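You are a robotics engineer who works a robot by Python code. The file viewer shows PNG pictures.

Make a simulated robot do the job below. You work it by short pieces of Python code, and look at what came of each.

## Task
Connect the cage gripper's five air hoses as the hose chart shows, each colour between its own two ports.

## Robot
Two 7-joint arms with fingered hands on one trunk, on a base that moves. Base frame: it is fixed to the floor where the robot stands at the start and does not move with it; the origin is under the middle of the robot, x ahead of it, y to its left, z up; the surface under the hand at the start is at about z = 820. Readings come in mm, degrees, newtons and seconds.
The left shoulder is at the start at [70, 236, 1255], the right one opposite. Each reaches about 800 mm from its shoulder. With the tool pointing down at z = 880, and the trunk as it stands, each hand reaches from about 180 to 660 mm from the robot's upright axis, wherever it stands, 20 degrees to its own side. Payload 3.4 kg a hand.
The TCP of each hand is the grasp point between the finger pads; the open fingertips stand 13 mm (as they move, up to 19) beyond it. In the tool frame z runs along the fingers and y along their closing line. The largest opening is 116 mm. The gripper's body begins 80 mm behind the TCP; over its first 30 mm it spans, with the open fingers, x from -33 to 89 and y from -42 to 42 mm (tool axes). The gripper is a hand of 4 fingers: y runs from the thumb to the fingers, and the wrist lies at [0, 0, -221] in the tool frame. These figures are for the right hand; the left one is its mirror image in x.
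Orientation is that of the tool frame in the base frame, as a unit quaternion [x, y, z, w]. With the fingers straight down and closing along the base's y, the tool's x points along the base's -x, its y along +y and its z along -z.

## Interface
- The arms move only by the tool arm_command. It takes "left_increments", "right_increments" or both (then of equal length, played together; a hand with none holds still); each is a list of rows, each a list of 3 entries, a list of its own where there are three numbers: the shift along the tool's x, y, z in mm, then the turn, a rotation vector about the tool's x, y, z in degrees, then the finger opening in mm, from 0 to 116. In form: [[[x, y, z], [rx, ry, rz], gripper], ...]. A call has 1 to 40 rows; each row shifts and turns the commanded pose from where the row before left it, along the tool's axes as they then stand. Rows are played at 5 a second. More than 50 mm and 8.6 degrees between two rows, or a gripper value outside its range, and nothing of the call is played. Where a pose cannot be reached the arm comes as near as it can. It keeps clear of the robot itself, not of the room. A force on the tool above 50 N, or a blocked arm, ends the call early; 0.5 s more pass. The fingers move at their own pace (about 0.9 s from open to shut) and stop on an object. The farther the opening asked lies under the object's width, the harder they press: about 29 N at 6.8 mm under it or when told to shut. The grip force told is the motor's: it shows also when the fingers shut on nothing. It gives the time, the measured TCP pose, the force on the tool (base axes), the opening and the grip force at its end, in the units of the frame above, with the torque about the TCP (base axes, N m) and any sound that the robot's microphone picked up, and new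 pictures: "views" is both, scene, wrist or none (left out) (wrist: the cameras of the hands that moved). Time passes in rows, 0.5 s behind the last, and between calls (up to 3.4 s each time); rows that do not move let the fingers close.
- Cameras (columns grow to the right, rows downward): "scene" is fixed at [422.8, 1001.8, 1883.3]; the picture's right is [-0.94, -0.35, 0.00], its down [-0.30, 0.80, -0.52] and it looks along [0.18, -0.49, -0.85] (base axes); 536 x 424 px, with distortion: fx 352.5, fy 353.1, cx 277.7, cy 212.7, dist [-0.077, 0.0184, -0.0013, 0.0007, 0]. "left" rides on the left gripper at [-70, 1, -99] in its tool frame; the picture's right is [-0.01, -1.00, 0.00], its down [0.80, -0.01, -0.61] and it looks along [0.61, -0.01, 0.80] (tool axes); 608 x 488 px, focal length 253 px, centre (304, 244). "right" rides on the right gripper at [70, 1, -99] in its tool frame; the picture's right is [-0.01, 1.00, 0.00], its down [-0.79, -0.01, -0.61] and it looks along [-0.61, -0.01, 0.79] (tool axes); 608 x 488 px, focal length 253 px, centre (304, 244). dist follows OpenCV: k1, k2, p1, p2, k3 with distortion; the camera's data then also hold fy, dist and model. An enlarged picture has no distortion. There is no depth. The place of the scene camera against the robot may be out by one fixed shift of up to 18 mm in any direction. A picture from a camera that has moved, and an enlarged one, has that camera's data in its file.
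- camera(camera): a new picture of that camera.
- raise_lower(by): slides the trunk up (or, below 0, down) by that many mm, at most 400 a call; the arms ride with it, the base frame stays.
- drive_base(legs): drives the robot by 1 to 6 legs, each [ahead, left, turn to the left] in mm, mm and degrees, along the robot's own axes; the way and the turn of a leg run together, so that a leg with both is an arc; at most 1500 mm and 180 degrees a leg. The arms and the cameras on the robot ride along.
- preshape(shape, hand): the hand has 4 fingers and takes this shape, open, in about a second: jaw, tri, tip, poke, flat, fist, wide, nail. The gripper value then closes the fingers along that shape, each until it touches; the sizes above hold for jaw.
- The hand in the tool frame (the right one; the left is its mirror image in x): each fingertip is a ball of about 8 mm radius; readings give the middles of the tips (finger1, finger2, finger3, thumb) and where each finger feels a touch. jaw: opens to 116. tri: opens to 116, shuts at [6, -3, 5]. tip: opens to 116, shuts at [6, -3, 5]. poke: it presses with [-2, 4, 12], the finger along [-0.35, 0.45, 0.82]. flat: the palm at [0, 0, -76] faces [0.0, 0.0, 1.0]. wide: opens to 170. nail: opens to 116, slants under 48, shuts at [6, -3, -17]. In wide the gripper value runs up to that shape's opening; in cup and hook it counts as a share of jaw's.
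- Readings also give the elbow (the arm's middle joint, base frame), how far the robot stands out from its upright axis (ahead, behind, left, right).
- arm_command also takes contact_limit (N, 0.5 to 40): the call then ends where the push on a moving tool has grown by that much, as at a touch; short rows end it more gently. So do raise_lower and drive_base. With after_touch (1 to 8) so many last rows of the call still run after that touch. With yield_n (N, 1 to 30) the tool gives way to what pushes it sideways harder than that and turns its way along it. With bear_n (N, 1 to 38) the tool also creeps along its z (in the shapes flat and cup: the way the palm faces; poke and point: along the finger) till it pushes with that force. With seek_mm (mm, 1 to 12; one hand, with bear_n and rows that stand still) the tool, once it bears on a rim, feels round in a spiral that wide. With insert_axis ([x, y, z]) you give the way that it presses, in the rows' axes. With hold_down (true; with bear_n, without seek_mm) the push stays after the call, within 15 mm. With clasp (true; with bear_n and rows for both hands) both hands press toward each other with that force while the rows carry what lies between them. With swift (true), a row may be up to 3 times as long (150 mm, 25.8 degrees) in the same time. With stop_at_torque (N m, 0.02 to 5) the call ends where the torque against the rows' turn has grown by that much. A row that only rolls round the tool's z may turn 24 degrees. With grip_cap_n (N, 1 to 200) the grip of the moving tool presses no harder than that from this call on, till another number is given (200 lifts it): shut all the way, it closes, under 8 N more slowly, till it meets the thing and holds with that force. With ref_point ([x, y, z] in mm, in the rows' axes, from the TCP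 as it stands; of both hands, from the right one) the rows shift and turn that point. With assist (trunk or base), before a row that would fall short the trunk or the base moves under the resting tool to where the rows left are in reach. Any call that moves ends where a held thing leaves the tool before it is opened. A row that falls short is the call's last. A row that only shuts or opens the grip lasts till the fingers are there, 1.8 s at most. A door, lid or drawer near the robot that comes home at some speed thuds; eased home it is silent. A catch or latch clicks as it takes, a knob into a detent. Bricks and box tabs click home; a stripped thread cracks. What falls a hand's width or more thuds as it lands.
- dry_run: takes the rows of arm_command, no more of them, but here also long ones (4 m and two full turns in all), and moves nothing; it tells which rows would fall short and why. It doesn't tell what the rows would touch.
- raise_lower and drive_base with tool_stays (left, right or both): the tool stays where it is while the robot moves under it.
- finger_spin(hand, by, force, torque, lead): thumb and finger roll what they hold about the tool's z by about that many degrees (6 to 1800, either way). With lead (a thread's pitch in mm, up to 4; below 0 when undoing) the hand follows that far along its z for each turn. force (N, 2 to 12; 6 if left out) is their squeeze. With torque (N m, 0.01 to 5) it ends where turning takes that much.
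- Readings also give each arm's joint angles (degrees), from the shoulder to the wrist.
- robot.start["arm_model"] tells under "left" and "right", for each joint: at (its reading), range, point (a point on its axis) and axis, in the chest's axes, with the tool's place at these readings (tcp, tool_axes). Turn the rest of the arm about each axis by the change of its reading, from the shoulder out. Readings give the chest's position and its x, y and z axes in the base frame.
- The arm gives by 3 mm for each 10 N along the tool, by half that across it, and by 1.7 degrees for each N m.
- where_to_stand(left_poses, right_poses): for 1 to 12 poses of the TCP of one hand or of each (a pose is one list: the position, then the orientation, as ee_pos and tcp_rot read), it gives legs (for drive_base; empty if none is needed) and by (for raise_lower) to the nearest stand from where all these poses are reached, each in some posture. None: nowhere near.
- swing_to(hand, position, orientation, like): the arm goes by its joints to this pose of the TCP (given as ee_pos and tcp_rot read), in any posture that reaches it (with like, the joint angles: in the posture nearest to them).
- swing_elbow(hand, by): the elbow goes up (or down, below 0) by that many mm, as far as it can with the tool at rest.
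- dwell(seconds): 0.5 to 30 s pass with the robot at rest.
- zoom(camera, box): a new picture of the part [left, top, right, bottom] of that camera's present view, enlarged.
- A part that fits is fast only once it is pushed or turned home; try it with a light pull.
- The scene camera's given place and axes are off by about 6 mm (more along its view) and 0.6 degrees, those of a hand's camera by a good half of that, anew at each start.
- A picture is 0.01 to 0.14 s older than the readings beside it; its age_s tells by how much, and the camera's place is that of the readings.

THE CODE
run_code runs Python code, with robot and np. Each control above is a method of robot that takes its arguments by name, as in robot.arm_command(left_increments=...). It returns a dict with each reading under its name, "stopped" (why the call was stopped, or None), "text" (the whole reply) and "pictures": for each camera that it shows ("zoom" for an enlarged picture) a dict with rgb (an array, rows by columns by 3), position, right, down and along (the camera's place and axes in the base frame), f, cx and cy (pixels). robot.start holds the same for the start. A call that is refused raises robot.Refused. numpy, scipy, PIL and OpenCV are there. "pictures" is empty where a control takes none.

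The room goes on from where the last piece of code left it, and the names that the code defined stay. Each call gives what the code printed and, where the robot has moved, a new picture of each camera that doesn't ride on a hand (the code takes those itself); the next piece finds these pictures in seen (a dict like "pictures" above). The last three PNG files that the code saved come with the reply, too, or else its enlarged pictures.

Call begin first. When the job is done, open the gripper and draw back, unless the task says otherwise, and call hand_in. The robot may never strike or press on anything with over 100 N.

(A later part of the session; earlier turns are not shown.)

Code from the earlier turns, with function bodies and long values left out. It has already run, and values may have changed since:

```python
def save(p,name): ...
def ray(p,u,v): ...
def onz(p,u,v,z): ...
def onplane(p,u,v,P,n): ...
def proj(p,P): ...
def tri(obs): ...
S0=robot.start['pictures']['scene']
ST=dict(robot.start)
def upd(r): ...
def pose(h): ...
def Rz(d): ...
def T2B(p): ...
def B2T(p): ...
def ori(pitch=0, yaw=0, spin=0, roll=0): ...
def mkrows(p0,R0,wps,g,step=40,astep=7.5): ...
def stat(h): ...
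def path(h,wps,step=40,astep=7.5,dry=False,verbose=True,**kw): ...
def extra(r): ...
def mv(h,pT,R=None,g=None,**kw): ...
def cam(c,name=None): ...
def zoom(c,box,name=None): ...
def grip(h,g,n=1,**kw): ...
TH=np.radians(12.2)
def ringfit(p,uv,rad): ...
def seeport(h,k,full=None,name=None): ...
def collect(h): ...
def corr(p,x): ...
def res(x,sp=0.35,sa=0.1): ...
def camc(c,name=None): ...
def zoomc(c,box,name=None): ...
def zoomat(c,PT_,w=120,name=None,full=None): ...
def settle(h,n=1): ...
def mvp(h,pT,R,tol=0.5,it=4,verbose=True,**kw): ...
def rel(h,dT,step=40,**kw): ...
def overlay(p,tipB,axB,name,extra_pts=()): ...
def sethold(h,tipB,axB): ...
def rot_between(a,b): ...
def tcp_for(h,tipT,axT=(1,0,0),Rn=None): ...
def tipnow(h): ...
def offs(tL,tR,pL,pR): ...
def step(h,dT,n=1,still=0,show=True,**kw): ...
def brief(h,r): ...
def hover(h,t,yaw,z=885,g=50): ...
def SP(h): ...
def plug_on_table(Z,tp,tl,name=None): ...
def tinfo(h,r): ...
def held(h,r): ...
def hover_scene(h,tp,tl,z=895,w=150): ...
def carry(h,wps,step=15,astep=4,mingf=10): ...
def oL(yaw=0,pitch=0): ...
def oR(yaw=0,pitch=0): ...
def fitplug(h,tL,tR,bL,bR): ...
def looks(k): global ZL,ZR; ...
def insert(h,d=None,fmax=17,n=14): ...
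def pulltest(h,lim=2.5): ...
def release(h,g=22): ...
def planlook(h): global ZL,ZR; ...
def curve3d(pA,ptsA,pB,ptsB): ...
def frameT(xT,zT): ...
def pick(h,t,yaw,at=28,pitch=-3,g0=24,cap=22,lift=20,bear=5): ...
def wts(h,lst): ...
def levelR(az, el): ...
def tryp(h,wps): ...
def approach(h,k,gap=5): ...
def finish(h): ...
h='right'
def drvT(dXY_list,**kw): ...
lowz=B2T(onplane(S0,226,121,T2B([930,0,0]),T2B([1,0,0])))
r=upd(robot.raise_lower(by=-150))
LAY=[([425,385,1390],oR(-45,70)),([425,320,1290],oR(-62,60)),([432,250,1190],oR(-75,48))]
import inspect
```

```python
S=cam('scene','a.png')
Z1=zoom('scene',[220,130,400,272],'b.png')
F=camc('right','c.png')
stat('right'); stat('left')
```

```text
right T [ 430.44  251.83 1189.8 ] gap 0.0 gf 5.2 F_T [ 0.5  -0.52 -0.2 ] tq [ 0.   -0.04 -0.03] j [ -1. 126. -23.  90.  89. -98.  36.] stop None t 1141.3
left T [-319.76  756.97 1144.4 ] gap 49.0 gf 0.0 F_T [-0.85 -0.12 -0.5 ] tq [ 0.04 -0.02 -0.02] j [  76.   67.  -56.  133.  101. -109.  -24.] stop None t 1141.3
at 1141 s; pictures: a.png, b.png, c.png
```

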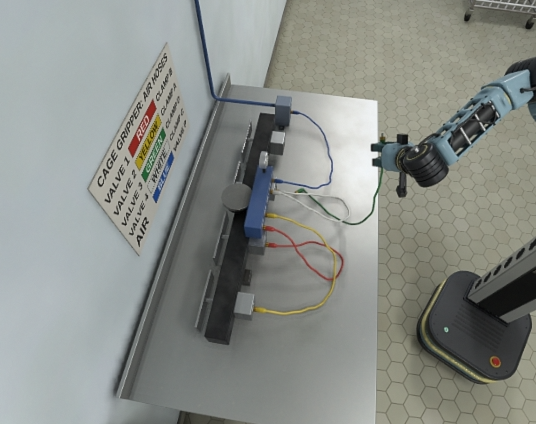

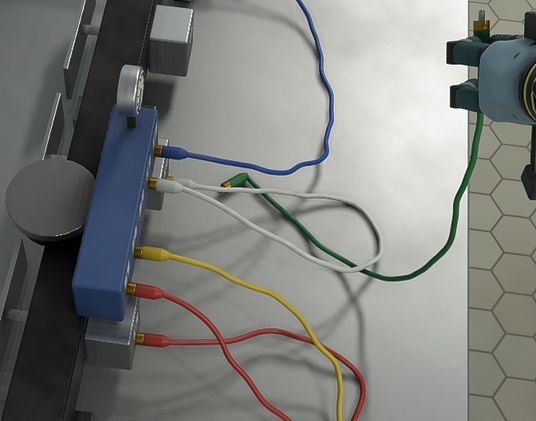

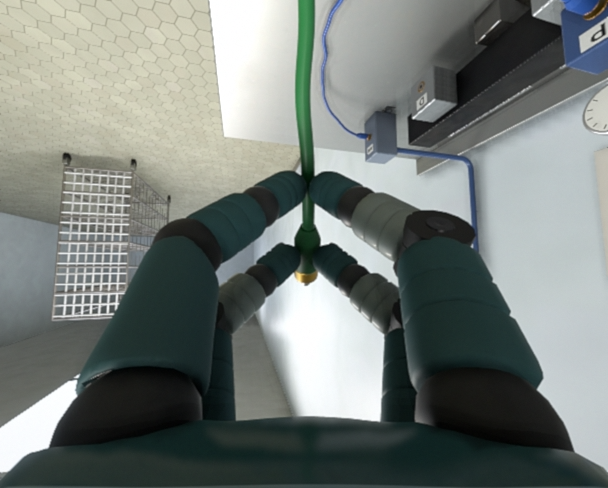

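```python
h='right'
r=step(h,[0,0,0],1,1,show=False); tinfo(h,r)
r=upd(robot.raise_lower(by=75)); tinfo(h,r)
Z1=zoom('scene',[240,130,420,272],'a.png')
if held(h,r):
    r=upd(robot.raise_lower(by=75)); tinfo(h,r)
Z1=zoom('scene',[240,130,420,272],'b.png')
```

```text
[ 430.72  252.17 1189.6 ] F [-0.29  0.21 -0.59] gf 5.4 [] None
     [None, [-18.2, 6.1, 7.2], [-17.5, -5.2, 7.7], None] [[19.3, 9.4, 5.4], [-18.9, 11.0, 3.7], [-18.8, -9.7, 4.0], [19.1, -7.0, 6.0]] 0.0
[ 431.99  250.47 1262.7 ] F [ 0.48  0.82 -1.7 ] gf 5.2 [] None
     None [[19.3, 9.4, 5.4], [-18.9, 6.9, 3.1], [-18.8, -6.6, 3.4], [18.7, -7.6, 5.9]] 0.0
at 1144 s; pictures: scene, a.png, b.png
```

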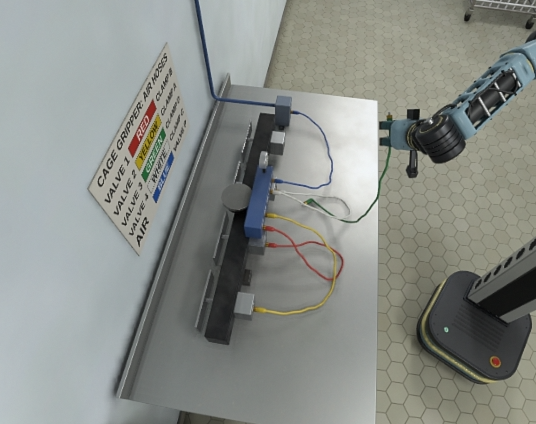

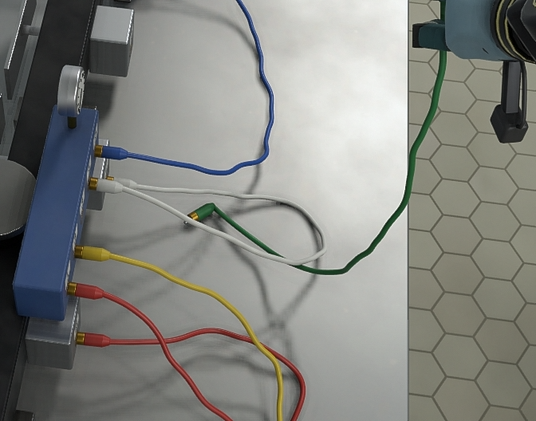

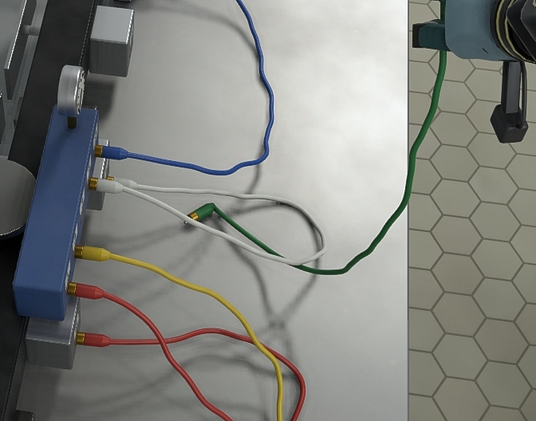

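```python
F=camc('right','a.png')
Z=zoomc('right',[230,150,390,310],'b.png')
r=step(h,[0,0,0],1,1,show=False); tinfo(h,r)
print(r['text'])
```

```text
[ 432.22  250.62 1263.1 ] F [ 0.09  0.19 -0.37] gf 5.3 [] None
     None [[19.3, 9.4, 5.4], [-18.9, 6.9, 3.1], [-18.8, -6.6, 3.4], [18.7, -7.6, 5.9]] 0.0
time: 1144.1
left_ee_pos: [-471.7, 673.3, 1219.5]
left_tcp_rot: [0.804, 0.595, 0.001, 0.002]
left_wrist_force: [0.4, -0.2, 0.8]
left_mean force: [0.06, 0.01, -0.16]
left_torque: [-0.02, 0.02, 0.0]
left_finger_gap: 49.0
left_grasp_force: 0.1
left_shape: jaw
left_fingertips: [[-18.7, 32.9, 4.0], [18.5, 33.6, 4.8], [19.0, -32.8, 5.2], [-18.6, -33.3, 4.8]]
left_joint angles: [75.6, 66.7, -55.1, 132.9, 100.8, -109.2, -24.1]
left_elbow: [-753.4, 608.4, 1333.5]
right_ee_pos: [369.5, 336.3, 1263.1]
right_tcp_rot: [0.477, 0.78, -0.213, 0.345]
right_wrist_force: [0.6, 0.5, -1.1]
right_mean force: [0.05, 0.21, -0.37]
right_torque: [0.04, 0.03, 0.02]
right_finger_gap: 0.0
right_grasp_force: 5.3
right_shape: jaw
right_fingertips: [[19.3, 9.4, 5.4], [-18.9, 6.9, 3.1], [-18.8, -6.6, 3.4], [18.7, -7.6, 5.9]]
right_joint angles: [-1.6, 125.9, -23.5, 89.6, 89.2, -97.7, 36.2]
right_elbow: [118.3, 241.8, 1500.4]
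right joints allow a turn about the tool's z of: [140.0, -200.0]
trunk travel left (down, up): [-857.0, 83.0]
robot x, y, heading: [-351.8, 279.0, 73.3]
stands out: [428.0, 263.0, 547.0, 709.0]
chest position: [-350.7, 281.8, 1350.8]
chest axes: [[0.2847, 0.9586, -0.0017], [-0.9586, 0.2847, 0.0007], [0.0012, 0.0014, 1.0]]
at 1144 s; pictures: scene, a.png, b.png
```

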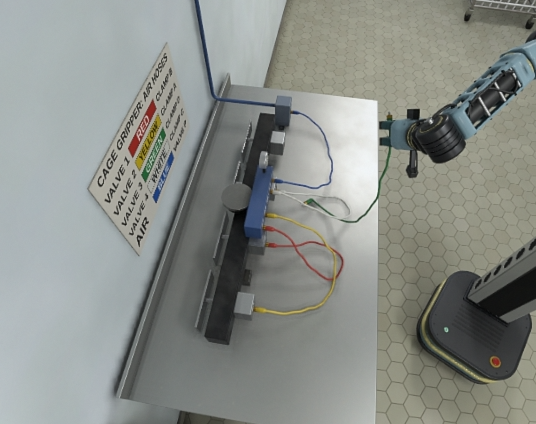

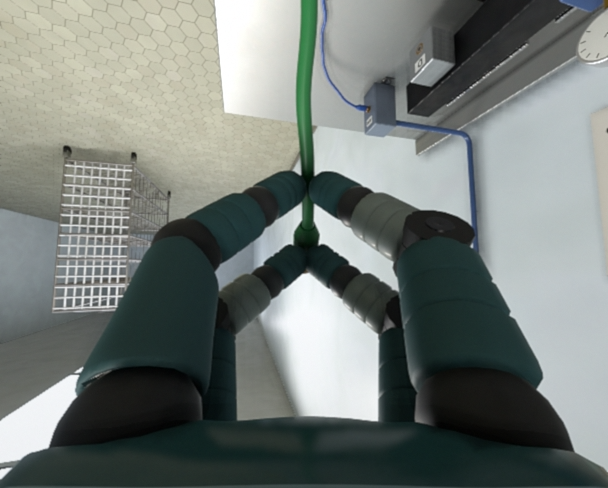

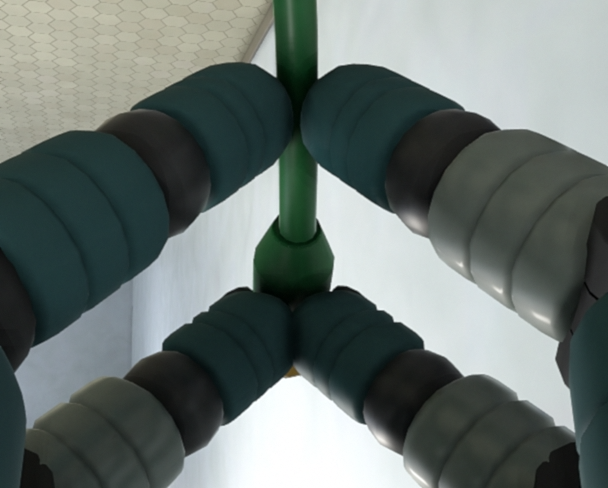

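```python
W=[([432,130,1200],oR(-80,42)),([432,20,1090],oR(-85,30)),([432,-60,960],oR(-88,15)),([432,-100,860],oR(-90,3))]
print(tryp(h,[(T2B(p),R) for p,R in W]))
```

```text
right hand would fall short: row 3, 4 (row 3: joint 3, 5 at its end (1 is at the shoulder); short by 21.0 mm and 2.0 degrees; no clear posture reaches the last pose from
at 1144 s; pictures: scene
```

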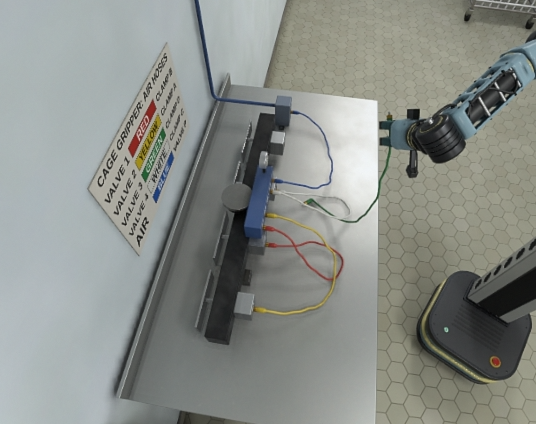

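```python
r=drvT([(0,-130)]); tinfo(h,r)
r=upd(robot.raise_lower(by=-90)); tinfo(h,r)
F=camc('right','a.png')
Z1=zoom('scene',[240,80,440,238],'b.png')
```

```text
base [-288.04  216.56    0.  ] 61.2 None
[ 428.56  116.77 1263.9 ] F [-0.37  0.18  0.6 ] gf 8.6 [] None
     None [[19.3, 9.4, 5.4], [-18.9, 6.9, 3.1], [-18.8, -6.6, 3.4], [19.0, -6.8, 6.1]] 0.0
[ 430.4   115.35 1174.5 ] F [ 0.08 -0.12 -0.4 ] gf 5.2 [] None
     None [[19.3, 9.4, 5.4], [-18.9, 5.9, 2.9], [-18.8, -6.6, 3.4], [19.0, -6.8, 6.1]] 0.0
at 1153 s; pictures: scene, a.png, b.png
```

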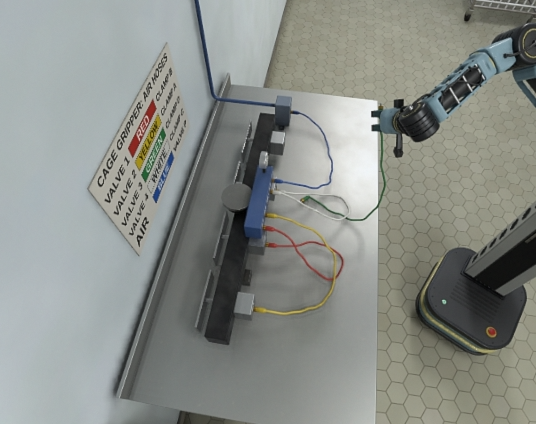

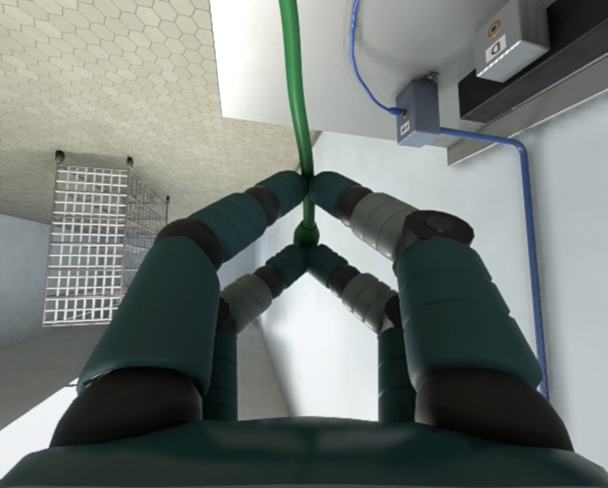

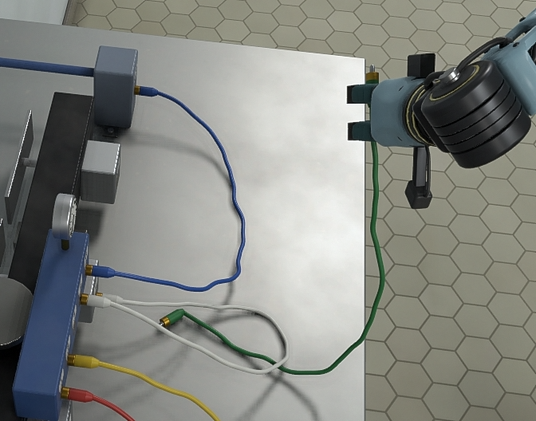

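```python
r=upd(robot.raise_lower(by=90)); tinfo(h,r)
r=drvT([(-10,160)]); tinfo(h,r)
r=upd(robot.raise_lower(by=75)); tinfo(h,r)
F=camc('right','a.png')
Z1=zoom('scene',[240,100,440,258],'b.png')
print(tryp(h,[(pose(h)[0]+[0,0,70],pose(h)[1])]))
```

```text
[ 430.06  116.14 1262.7 ] F [ 0.94 -1.33 -0.3 ] gf 6.9 [] None
     None [[19.3, 9.4, 5.4], [-18.9, 5.9, 2.9], [-18.8, -6.6, 3.4], [19.0, -6.8, 6.1]] 0.0
base [-295.48  373.78    0.  ] 61.3 None
[ 420.09  277.29 1263.3 ] F [0.24 0.15 0.1 ] gf 4.8 [] None
     None [[19.3, 9.4, 5.4], [-18.9, 5.9, 2.9], [-20.2, -5.1, 3.0], [18.8, -6.9, 6.7]] 0.0
[ 419.94  278.04 1338.  ] F [ 0.34  0.13 -1.3 ] gf 5.9 [] None
     None [[18.4, 8.8, 6.3], [-18.9, 5.9, 2.9], [-18.6, -5.7, 2.4], [18.8, -6.9, 6.7]] 0.0
every row is in reach
at 1159 s; pictures: scene, a.png, b.png
```

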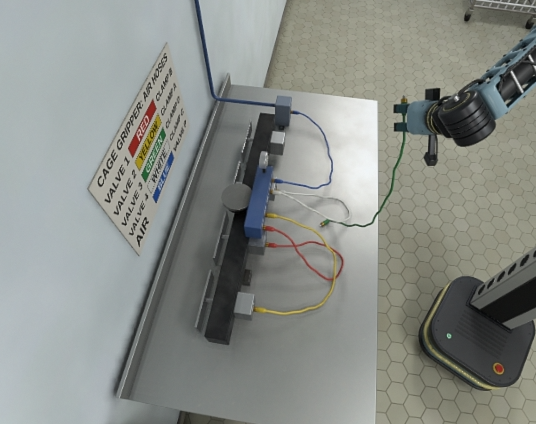

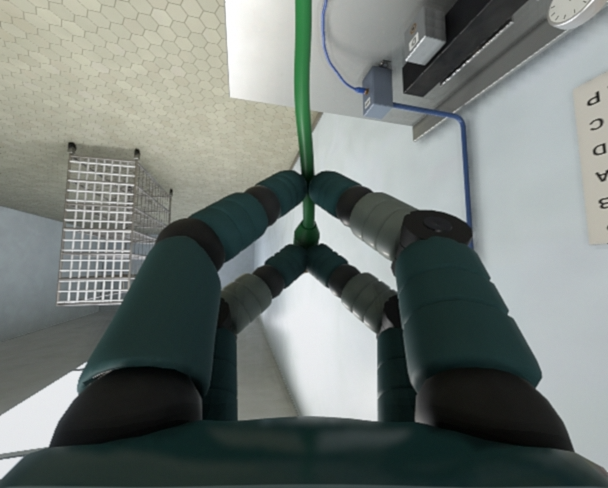

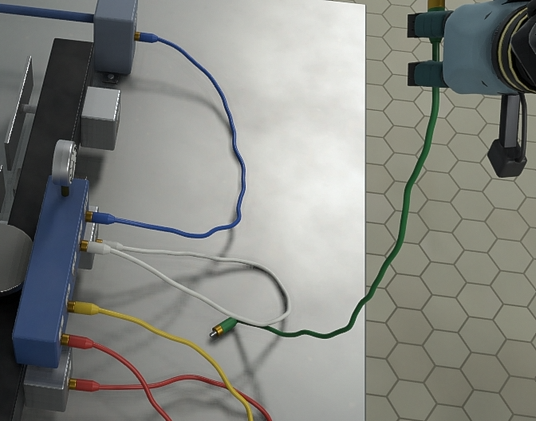

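```python
r=step(h,[-15,0,55],6,1,show=False); tinfo(h,r)
Z1=zoom('scene',[240,100,440,258],'a.png')
Z2=zoom('scene',[300,180,400,259],'b.png')
```

```text
[ 403.43  277.41 1392.  ] F [ 0.03 -0.31 -1.  ] gf 5.4 [] None
     None [[18.4, 8.8, 6.3], [-18.9, 5.9, 2.9], [-18.6, -5.7, 2.4], [18.8, -6.9, 6.7]] 0.0
at 1162 s; pictures: scene, a.png, b.png
```

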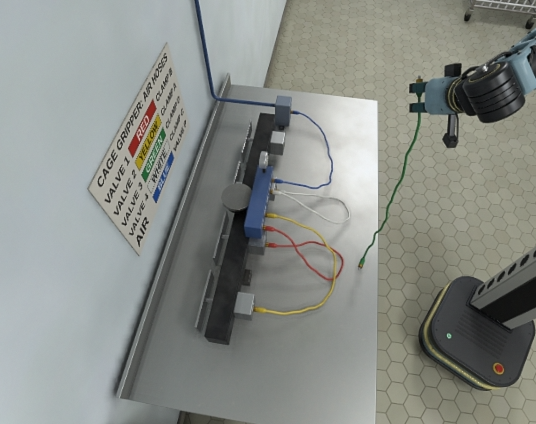

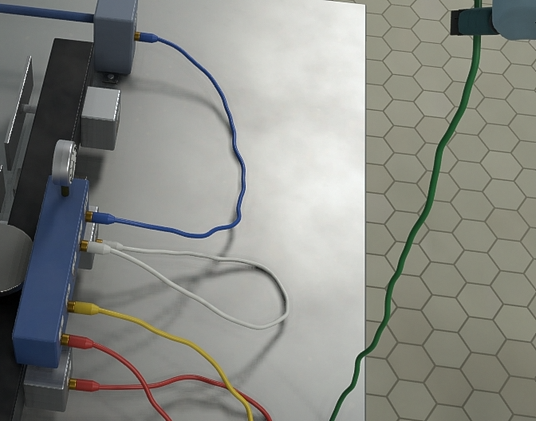

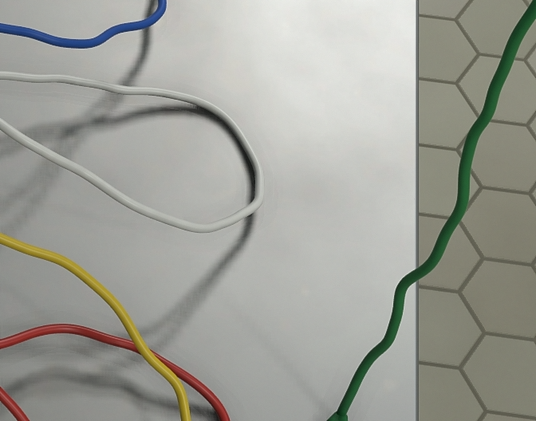

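```python
r=settle(h,3)
S=cam('scene')
Z2=zoom('scene',[310,210,410,289],'a.png')
for z in (827,870,920): print(z,B2T(onz(S,360,268,z))+[-16,2,0])
for px in [(378,100),(230,86),(378,420)]: print(px,B2T(onz(S,*px,820))+[-16,2,0])
F=camc('left','b.png')
```

```text
827 [410.07 423.26 827.  ]
870 [418.17 442.33 870.  ]
920 [427.58 464.51 920.  ]
(378, 100) [ 347.11 -392.95  820.  ]
(230, 86) [1018.17 -386.82  820.  ]
(378, 420) [344.93 851.98 820.  ]
at 1164 s; pictures: scene, a.png, b.png
```

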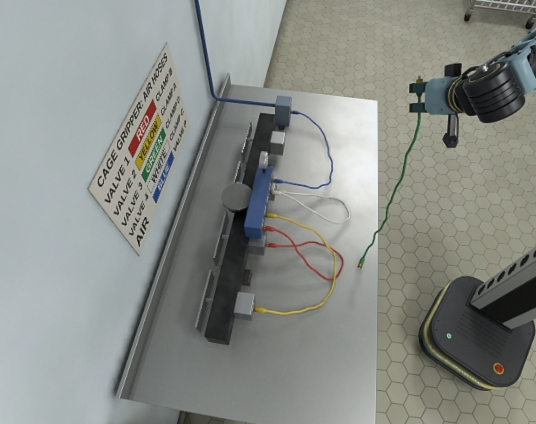

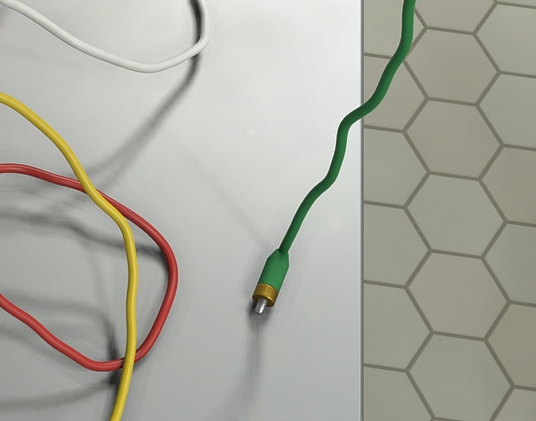

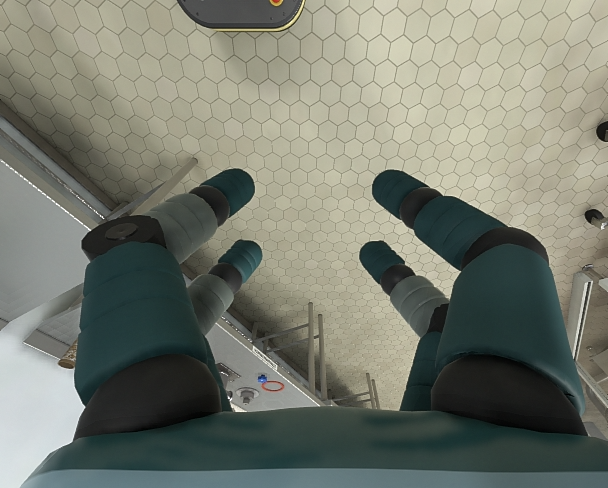

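```python
r=drvT([(20,-230)]); tinfo(h,r)
r=step(h,[0,0,-55],5,0,show=False); tinfo(h,r)
Z1=zoom('scene',[280,70,480,228+50],'a.png')
r=drvT([(0,-110)]); tinfo(h,r)
r=upd(robot.raise_lower(by=-90)); tinfo(h,r)
Z1=zoom('scene',[280,70,480,228+50],'b.png')
```

```text
base [-275.    145.81    0.  ] 61.0 None
[ 422.4    49.04 1392.5 ] F [-0.87  0.7  -0.2 ] gf 5.6 [] None
     None [[19.0, 9.0, 6.7], [-18.9, 5.9, 2.9], [-18.6, -5.7, 2.4], [18.8, -6.9, 6.7]] 0.0
[ 421.86   47.93 1337.1 ] F [0.53 0.09 0.4 ] gf 9.7 [] None
     None [[19.0, 9.0, 6.7], [-18.9, 5.9, 2.9], [-18.9, -5.4, 2.7], [18.8, -6.9, 6.7]] 0.0
base [-281.06   33.04    0.  ] 61.0 None
[ 421.35  -60.41 1337.  ] F [ 0.5  -0.52  0.5 ] gf 10.1 [] None
     None [[19.0, 9.0, 6.7], [-18.9, 5.9, 2.9], [-18.9, -5.4, 2.7], [18.8, -6.9, 6.7]] 0.0
[ 421.7   -61.61 1247.4 ] F [ 0.06 -0.22 -1.5 ] gf 10.3 [] None
     None [[19.0, 9.0, 6.7], [-18.9, 5.9, 2.9], [-18.9, -5.4, 2.7], [18.8, -6.9, 6.7]] 0.0
at 1182 s; pictures: scene, a.png, b.png
```

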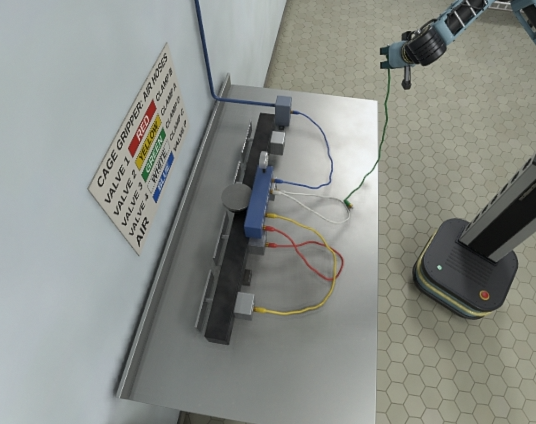

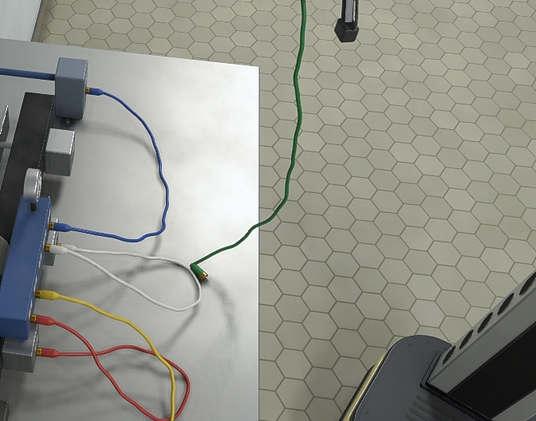

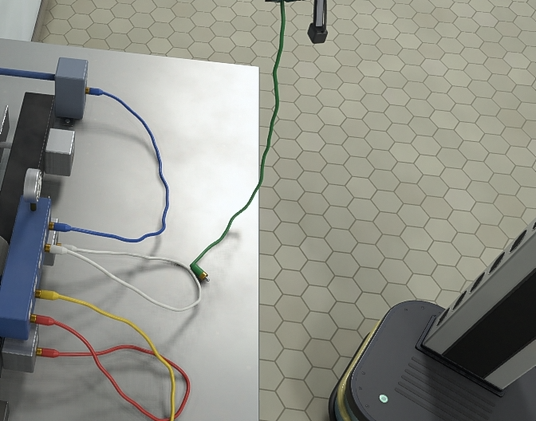

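```python
r=drvT([(0,-140)]); tinfo(h,r)
Z1=zoom('scene',[290,80,450,240],'a.png')
Z2=zoom('scene',[310,160,390,223],'b.png')
```

```text
base [-278.31 -108.03    0.  ] 61.0 None
[ 423.42 -203.68 1247.  ] F [ 0.18  0.37 -0.8 ] gf 9.8 [] None
     None [[19.0, 9.0, 6.7], [-18.9, 5.9, 2.9], [-18.9, -5.4, 2.7], [18.8, -6.9, 6.7]] 0.0
at 1187 s; pictures: scene, a.png, b.png
```

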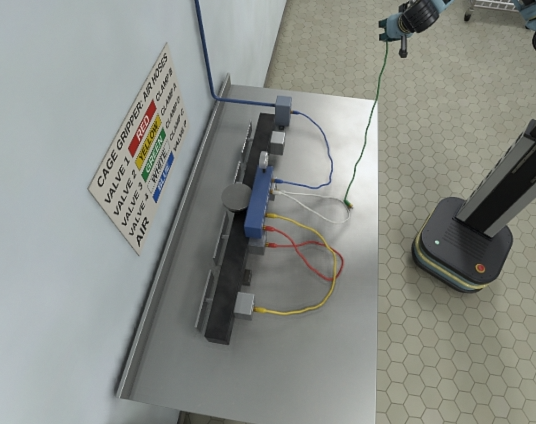

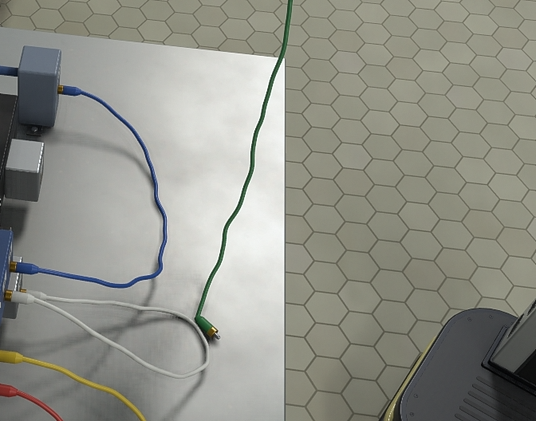

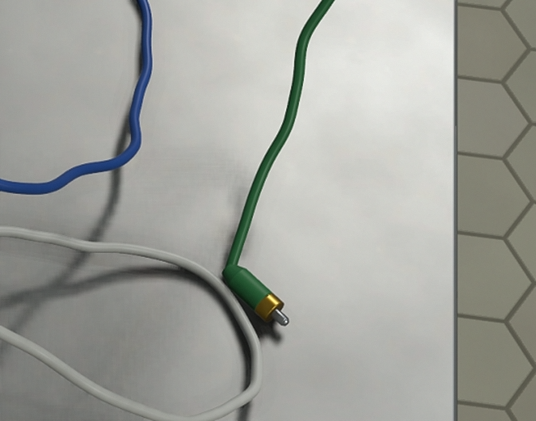

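```python
r=drvT([(0,-90)]); tinfo(h,r)
Z1=zoom('scene',[290,80,450,240],'a.png')
Z2=zoom('scene',[310,160,390,223],'b.png')
```

```text
base [-276.72 -200.04    0.  ] 60.89999999999999 None
[ 423.79 -294.71 1247.6 ] F [-0.44  0.81 -0.3 ] gf 6.3 [] None
     None [[19.0, 9.0, 6.7], [-18.9, 5.9, 2.9], [-19.1, -5.3, 3.0], [18.8, -6.9, 6.7]] 0.0
at 1193 s; pictures: scene, a.png, b.png
```

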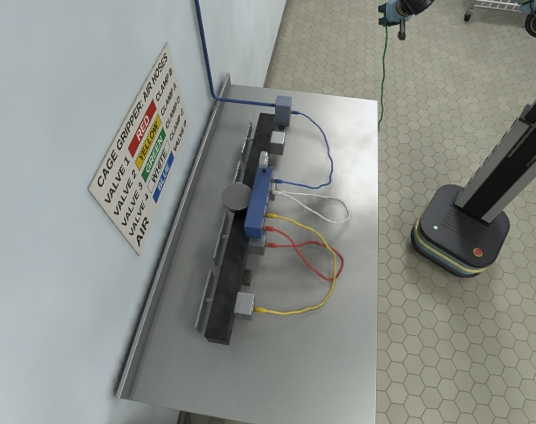

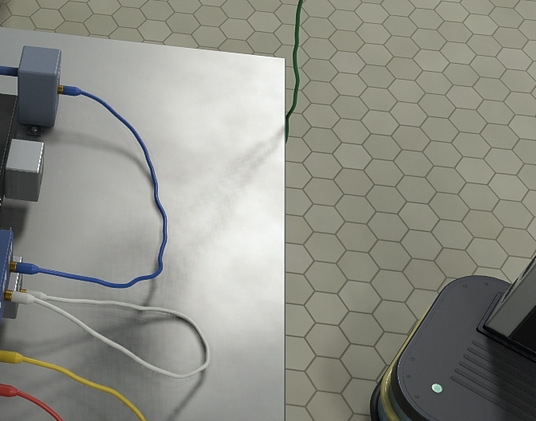

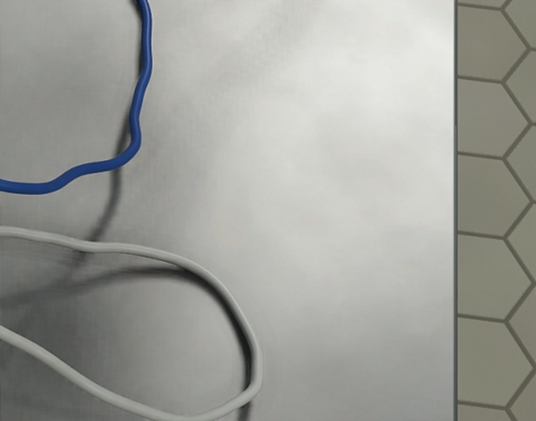

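```python
r=upd(robot.raise_lower(by=90)); tinfo(h,r)
Z1=zoom('scene',[310,20,470,180],'a.png')
r=step(h,[0,0,60],6,1,show=False,contact_limit=4); tinfo(h,r)
r=step(h,[0,0,60],6,1,show=False,contact_limit=4); tinfo(h,r); extra(r)
r=settle(h,5)
Z1=zoom('scene',[310,20,470,180],'b.png')
```

```text
[ 422.54 -293.42 1337.6 ] F [ 0.05 -0.73 -0.1 ] gf 5.7 [] None
     None [[19.0, 9.0, 6.7], [-18.9, 5.9, 2.9], [-19.1, -5.3, 3.0], [18.8, -6.9, 6.7]] 0.0
[ 423.26 -293.37 1397.2 ] F [-0.29 -0.86  0.  ] gf 5.2 [] None
     None [[19.0, 9.0, 6.7], [-18.9, 5.9, 2.9], [-19.0, -5.0, 2.3], [18.8, -6.9, 6.7]] 0.0
[ 422.86 -293.8  1456.2 ] F [-1.04 -0.08 -0.2 ] gf 9.5 [] None
     None [[19.0, 9.0, 6.7], [-18.9, 5.9, 2.9], [-19.2, -6.0, 2.7], [18.8, -6.9, 6.7]] 0.0
   > right joints allow a turn about the tool's z of: [150.0, -190.0]
at 1207 s; pictures: scene, a.png, b.png
```

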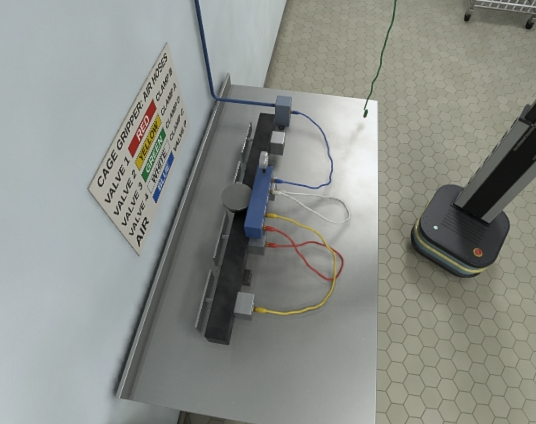

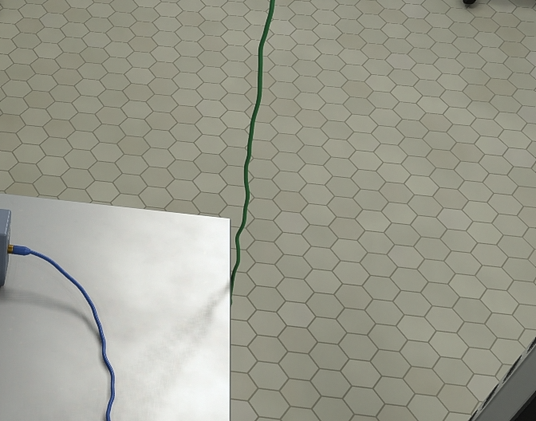

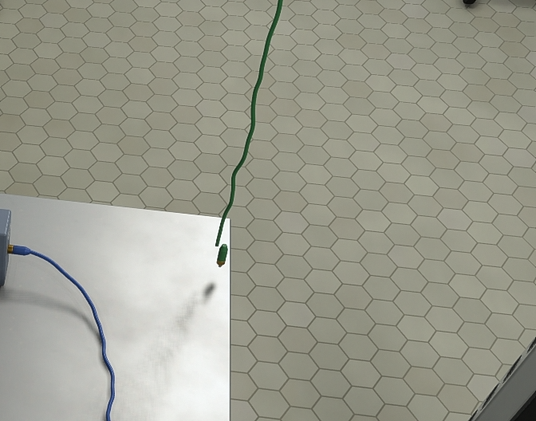

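```python
r=upd(robot.dwell(seconds=4))
Z1=zoom('scene',[330,70,410,150],'a.png')
r=drvT([(0,480)],contact_limit=20); tinfo(h,r)
r=upd(robot.dwell(seconds=3))
Z1=zoom('scene',[310,150,410,250],'b.png')
r=upd(robot.dwell(seconds=0.7))
Z1=zoom('scene',[310,150,410,250],'c.png')
```

```text
base [-286.34  286.89    0.  ] 61.3 None
[ 414.16  188.84 1456.1 ] F [ 0.52 -0.42 -1.1 ] gf 9.6 [] None
     None [[19.7, 9.3, 6.1], [-18.9, 5.9, 2.9], [-19.6, -5.2, 3.3], [18.8, -6.9, 6.7]] 0.0
at 1229 s; pictures: scene, a.png, b.png, c.png
```

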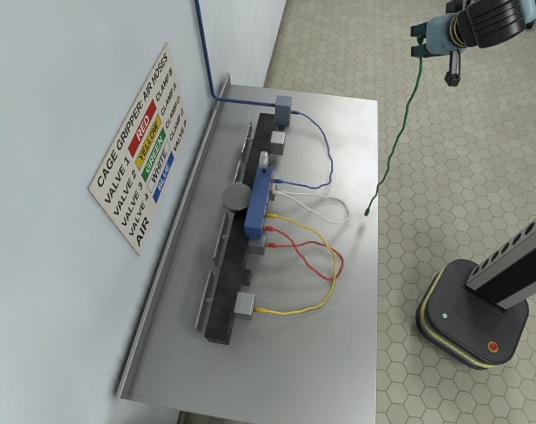

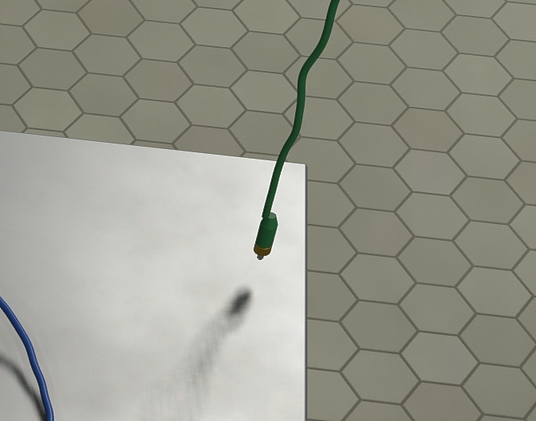

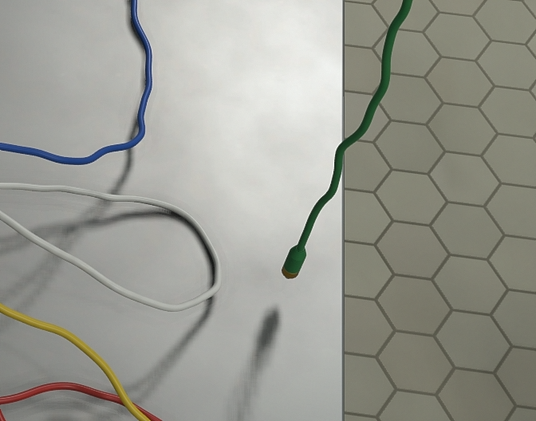

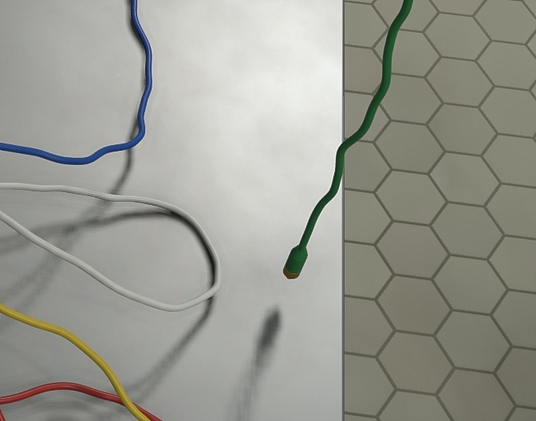

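```python
W=[([436,225,1456],oR(-75,48)),([436,225,1420],oR(-75,48)),([436,160,1395],oR(-78,48)),([436,70,1350],oR(-80,46)),([436,0,1300],oR(-82,44))]
print(tryp(h,[(T2B(p),R) for p,R in W]))
r=mv(h,W[0][0],W[0][1],step=4,verbose=False); r=settle(h,5)
r=mv(h,W[1][0],W[1][1],step=5,verbose=False); tinfo(h,r)
Z1=zoom('scene',[310,170,410,270],'a.png')
```

```text
every row is in reach
[ 435.03  225.77 1418.1 ] F [-0.27  0.16 -0.6 ] gf 9.9 [] None
     None [[19.3, 7.9, 6.5], [-18.9, 5.9, 2.9], [-19.6, -5.2, 3.3], [18.8, -6.9, 6.7]] 0.0
at 1236 s; pictures: scene, a.png
```

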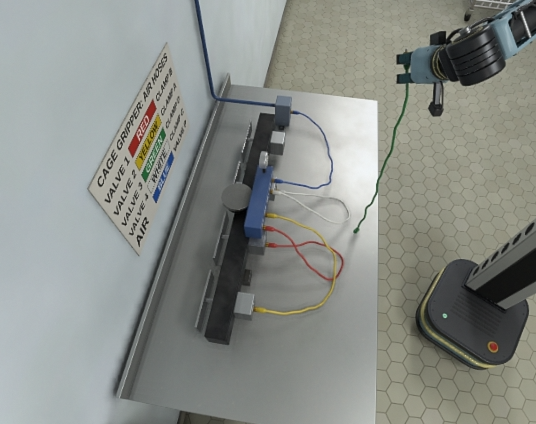

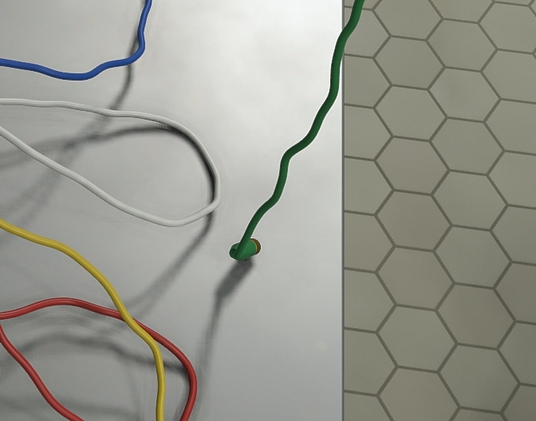

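```python
r=mv(h,[430,150,1416],oR(-76,48),step=6,verbose=False); tinfo(h,r)
Z1=zoom('scene',[320,190,390,260],'a.png')
r=mv(h,[430,100,1398],oR(-77,48),step=6,verbose=False); tinfo(h,r)
Z1=zoom('scene',[320,190,390,260],'b.png')
```

```text
[ 431.13  150.9  1415.4 ] F [-0.36 -0.23 -0.7 ] gf 10.0 [] None
     None [[19.3, 7.9, 6.5], [-18.9, 5.9, 2.9], [-19.6, -5.2, 3.3], [18.8, -6.9, 6.7]] 0.0
[ 429.76  101.98 1400.4 ] F [-0.06  0.22 -0.1 ] gf 9.7 [] None
     None [[19.3, 7.9, 6.5], [-18.9, 5.9, 2.9], [-19.6, -5.2, 3.3], [18.8, -6.9, 6.7]] 0.0
at 1243 s; pictures: scene, a.png, b.png
```

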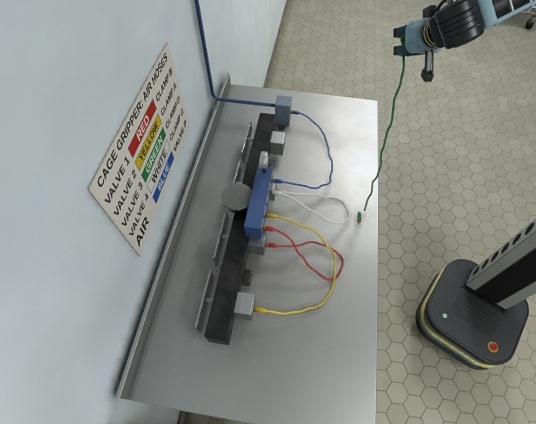

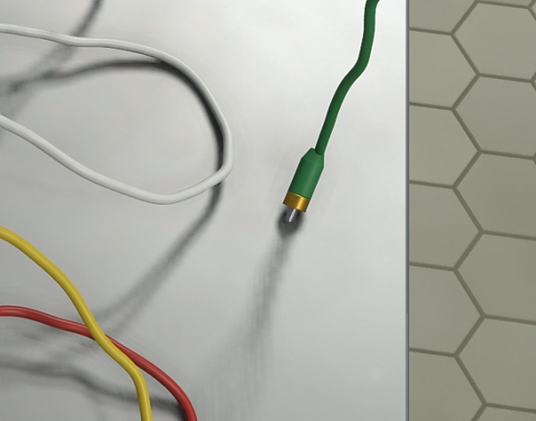

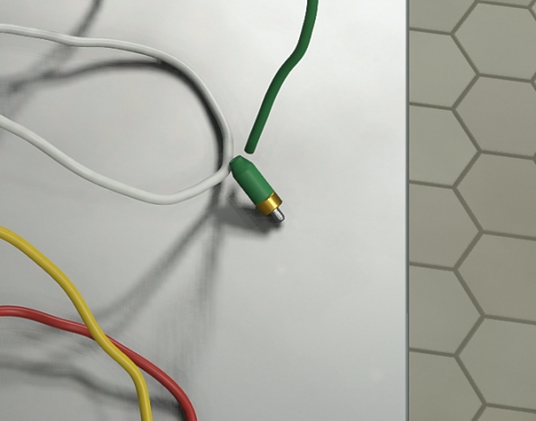

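```python
W=[([425,45,1378],oR(-79,47)),([425,-14,1350],oR(-80,46)),([425,-100,1290],oR(-82,43))]
print(tryp(h,[(T2B(p),R) for p,R in W]))
r=path(h,[(T2B(p),R,None) for p,R in W],step=9,astep=2,verbose=False); tinfo(h,r); extra(r)
Z1=zoom('scene',[320,170,400,250],'a.png')
```

```text
every row is in reach
[ 424.87 -100.45 1286.7 ] F [ 0.17 -0.65 -0.6 ] gf 10.1 [] None
     None [[19.3, 7.9, 6.5], [-18.9, 5.9, 2.9], [-19.6, -5.2, 3.3], [18.8, -6.9, 6.7]] 0.0
   > right joints allow a turn about the tool's z of: [160.0, -180.0]
at 1251 s; pictures: scene, a.png
```

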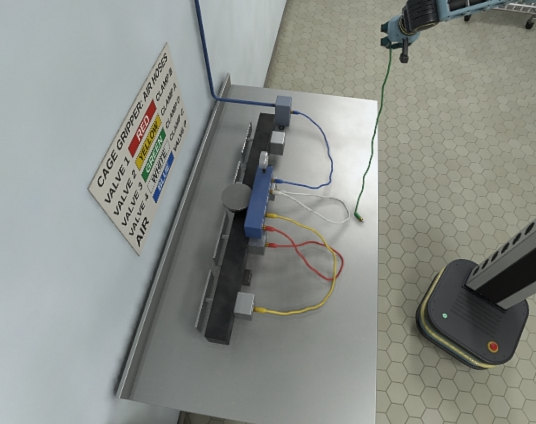

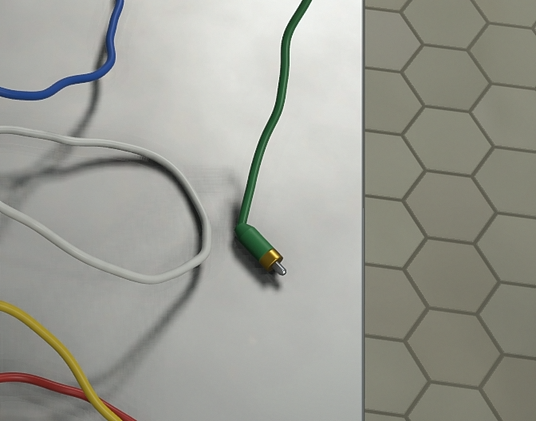

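```python
r=upd(robot.raise_lower(by=-90)); 
r=drvT([(0,-80)]); tinfo(h,r)
r=upd(robot.raise_lower(by=-100)); 
r=drvT([(0,-65)]); tinfo(h,r)
Z1=zoom('scene',[300,70,480,250],'a.png')
p,R=pose(h); pT=B2T(p)
W=[([430,pT[1]-10,1050],oR(-85,32)),([432,pT[1]-30,990],oR(-88,20))]
print(tryp(h,[(T2B(p),R) for p,R in W]))
stat(h)
```

```text
base [-285.61  205.09    0.  ] 60.89999999999999 None
[ 424.84 -182.91 1198.1 ] F [-0.07  0.63 -0.4 ] gf 9.5 [] None
     None [[19.3, 7.9, 6.5], [-18.9, 5.9, 2.9], [-19.6, -5.2, 3.3], [18.8, -6.9, 6.7]] 0.0
base [-286.06  133.46    0.  ] 61.3 None
[ 423.9  -252.07 1097.3 ] F [-0.64 -0.58  0.  ] gf 9.9 [] None
     None [[19.3, 7.9, 6.5], [-18.9, 5.9, 2.9], [-19.6, -5.2, 3.3], [18.8, -6.9, 6.7]] 0.0
every row is in reach
right T [ 423.9  -252.07 1097.3 ] gap 0.0 gf 9.9 F_T [-0.64 -0.58  0.  ] tq [-0.04  0.03  0.01] j [ 36. 130. -79.  79.  85. -72.  14.] stop None t 1261.0
at 1262 s; pictures: scene, a.png
```

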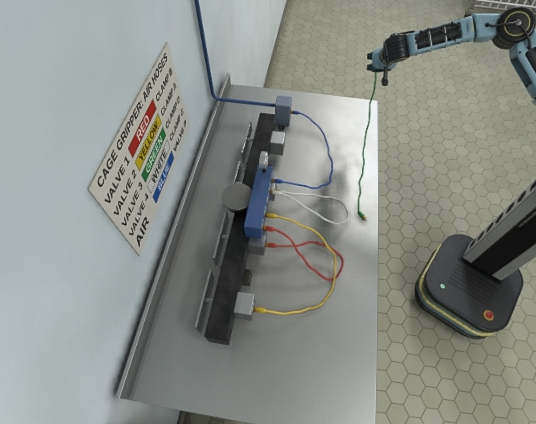

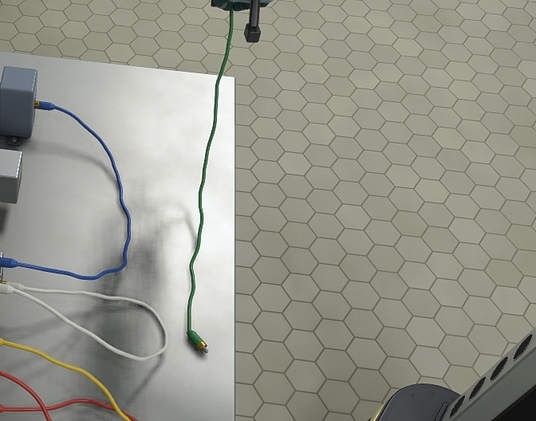

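```python
r=path(h,[(T2B(p),R,None) for p,R in W],step=9,astep=2,verbose=False); tinfo(h,r); extra(r)
r=upd(robot.raise_lower(by=-80)); tinfo(h,r)
r=drvT([(25,-35)]); tinfo(h,r)
Z1=zoom('scene',[300,70,480,250],'a.png')
F=camc(h,'b.png')
p,R=pose(h); pT=B2T(p)
W=[([pT[0]+10,pT[1]-8,865],oR(-82,6))]
print(tryp(h,[(T2B(p),R) for p,R in W]))
```

```text
[ 431.03 -279.7   991.  ] F [-0.01 -0.51 -0.6 ] gf 9.9 [] None
     None [[19.3, 7.9, 6.5], [-18.9, 5.9, 2.9], [-19.6, -5.2, 3.3], [18.8, -6.9, 6.7]] 0.0
   > right joints allow a turn about the tool's z of: [180.0, -160.0]
[ 430.22 -280.14  911.7 ] F [-0.6   0.54 -0.1 ] gf 10.2 [] None
     None [[19.3, 7.9, 6.5], [-18.9, 5.9, 2.9], [-19.6, -5.2, 3.3], [18.8, -6.9, 6.7]] 0.0
base [-259.05   96.52    0.  ] 61.39999999999999 None
[ 454.51 -314.45  912.8 ] F [ 0.21 -0.45  0.4 ] gf 10.0 [] None
     None [[19.3, 7.9, 6.5], [-18.9, 5.9, 2.9], [-19.6, -5.2, 3.3], [18.8, -6.9, 6.7]] 0.0
right hand would fall short: row 1 (row 1: the arm is stretched; short by 19.0 mm and 6.0 degrees; no clear posture reaches the last pose from here; it does with the base
at 1269 s; pictures: scene, a.png, b.png
```

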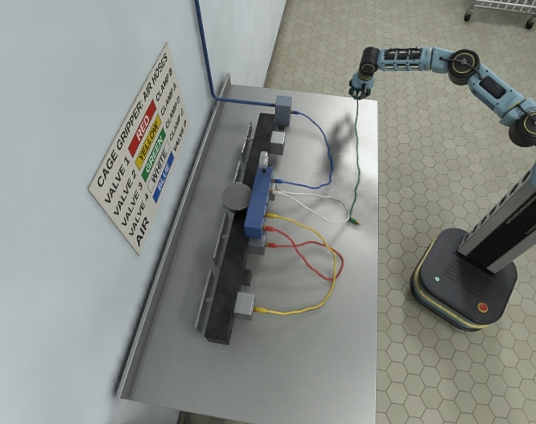

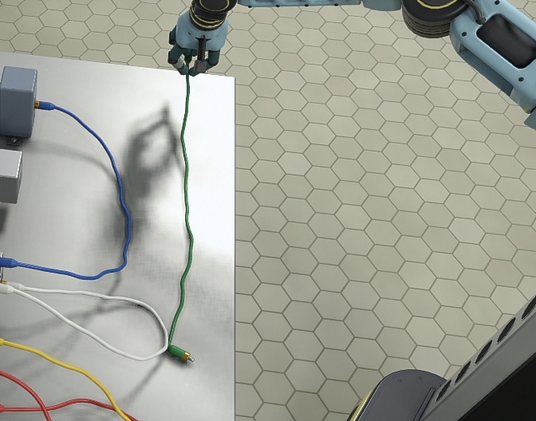

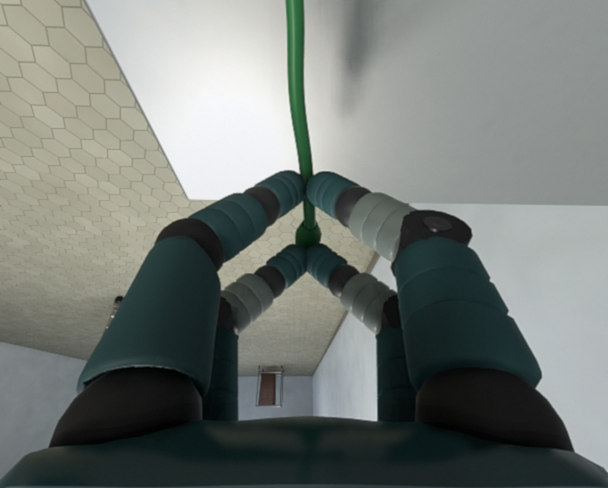

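```python
r=upd(robot.raise_lower(by=-45)); tinfo(h,r)
r=drvT([(-20,-70)]); tinfo(h,r)
Z1=zoom('scene',[310,150,400,240],'a.png')
r=drvT([(0,-60)]); tinfo(h,r)
Z1=zoom('scene',[310,150,400,240],'b.png')
```

```text
[ 454.9  -314.54  867.1 ] F [0.55 0.19 0.1 ] gf 5.3 [] None
     None [[19.3, 7.9, 6.5], [-19.1, 6.1, 4.1], [-18.8, -5.9, 3.3], [18.8, -6.9, 6.7]] 0.0
base [-283.66   32.38    0.  ] 61.3 None
[ 434.7  -382.91  866.3 ] F [-0.39  0.08  1.  ] gf 4.7 [] None
     None [[18.5, 8.9, 6.5], [-18.8, 6.5, 2.7], [-18.8, -5.9, 3.3], [18.8, -6.9, 6.7]] 0.0
base [-281.62  -27.71    0.  ] 61.2 None
[ 434.01 -444.76  867.7 ] F [0.48 0.31 0.4 ] gf 5.8 [] None
     None [[18.7, 8.1, 5.4], [-18.5, 6.4, 3.4], [-18.8, -5.9, 3.3], [18.8, -6.9, 6.7]] 0.0
at 1279 s; pictures: scene, a.png, b.png
```

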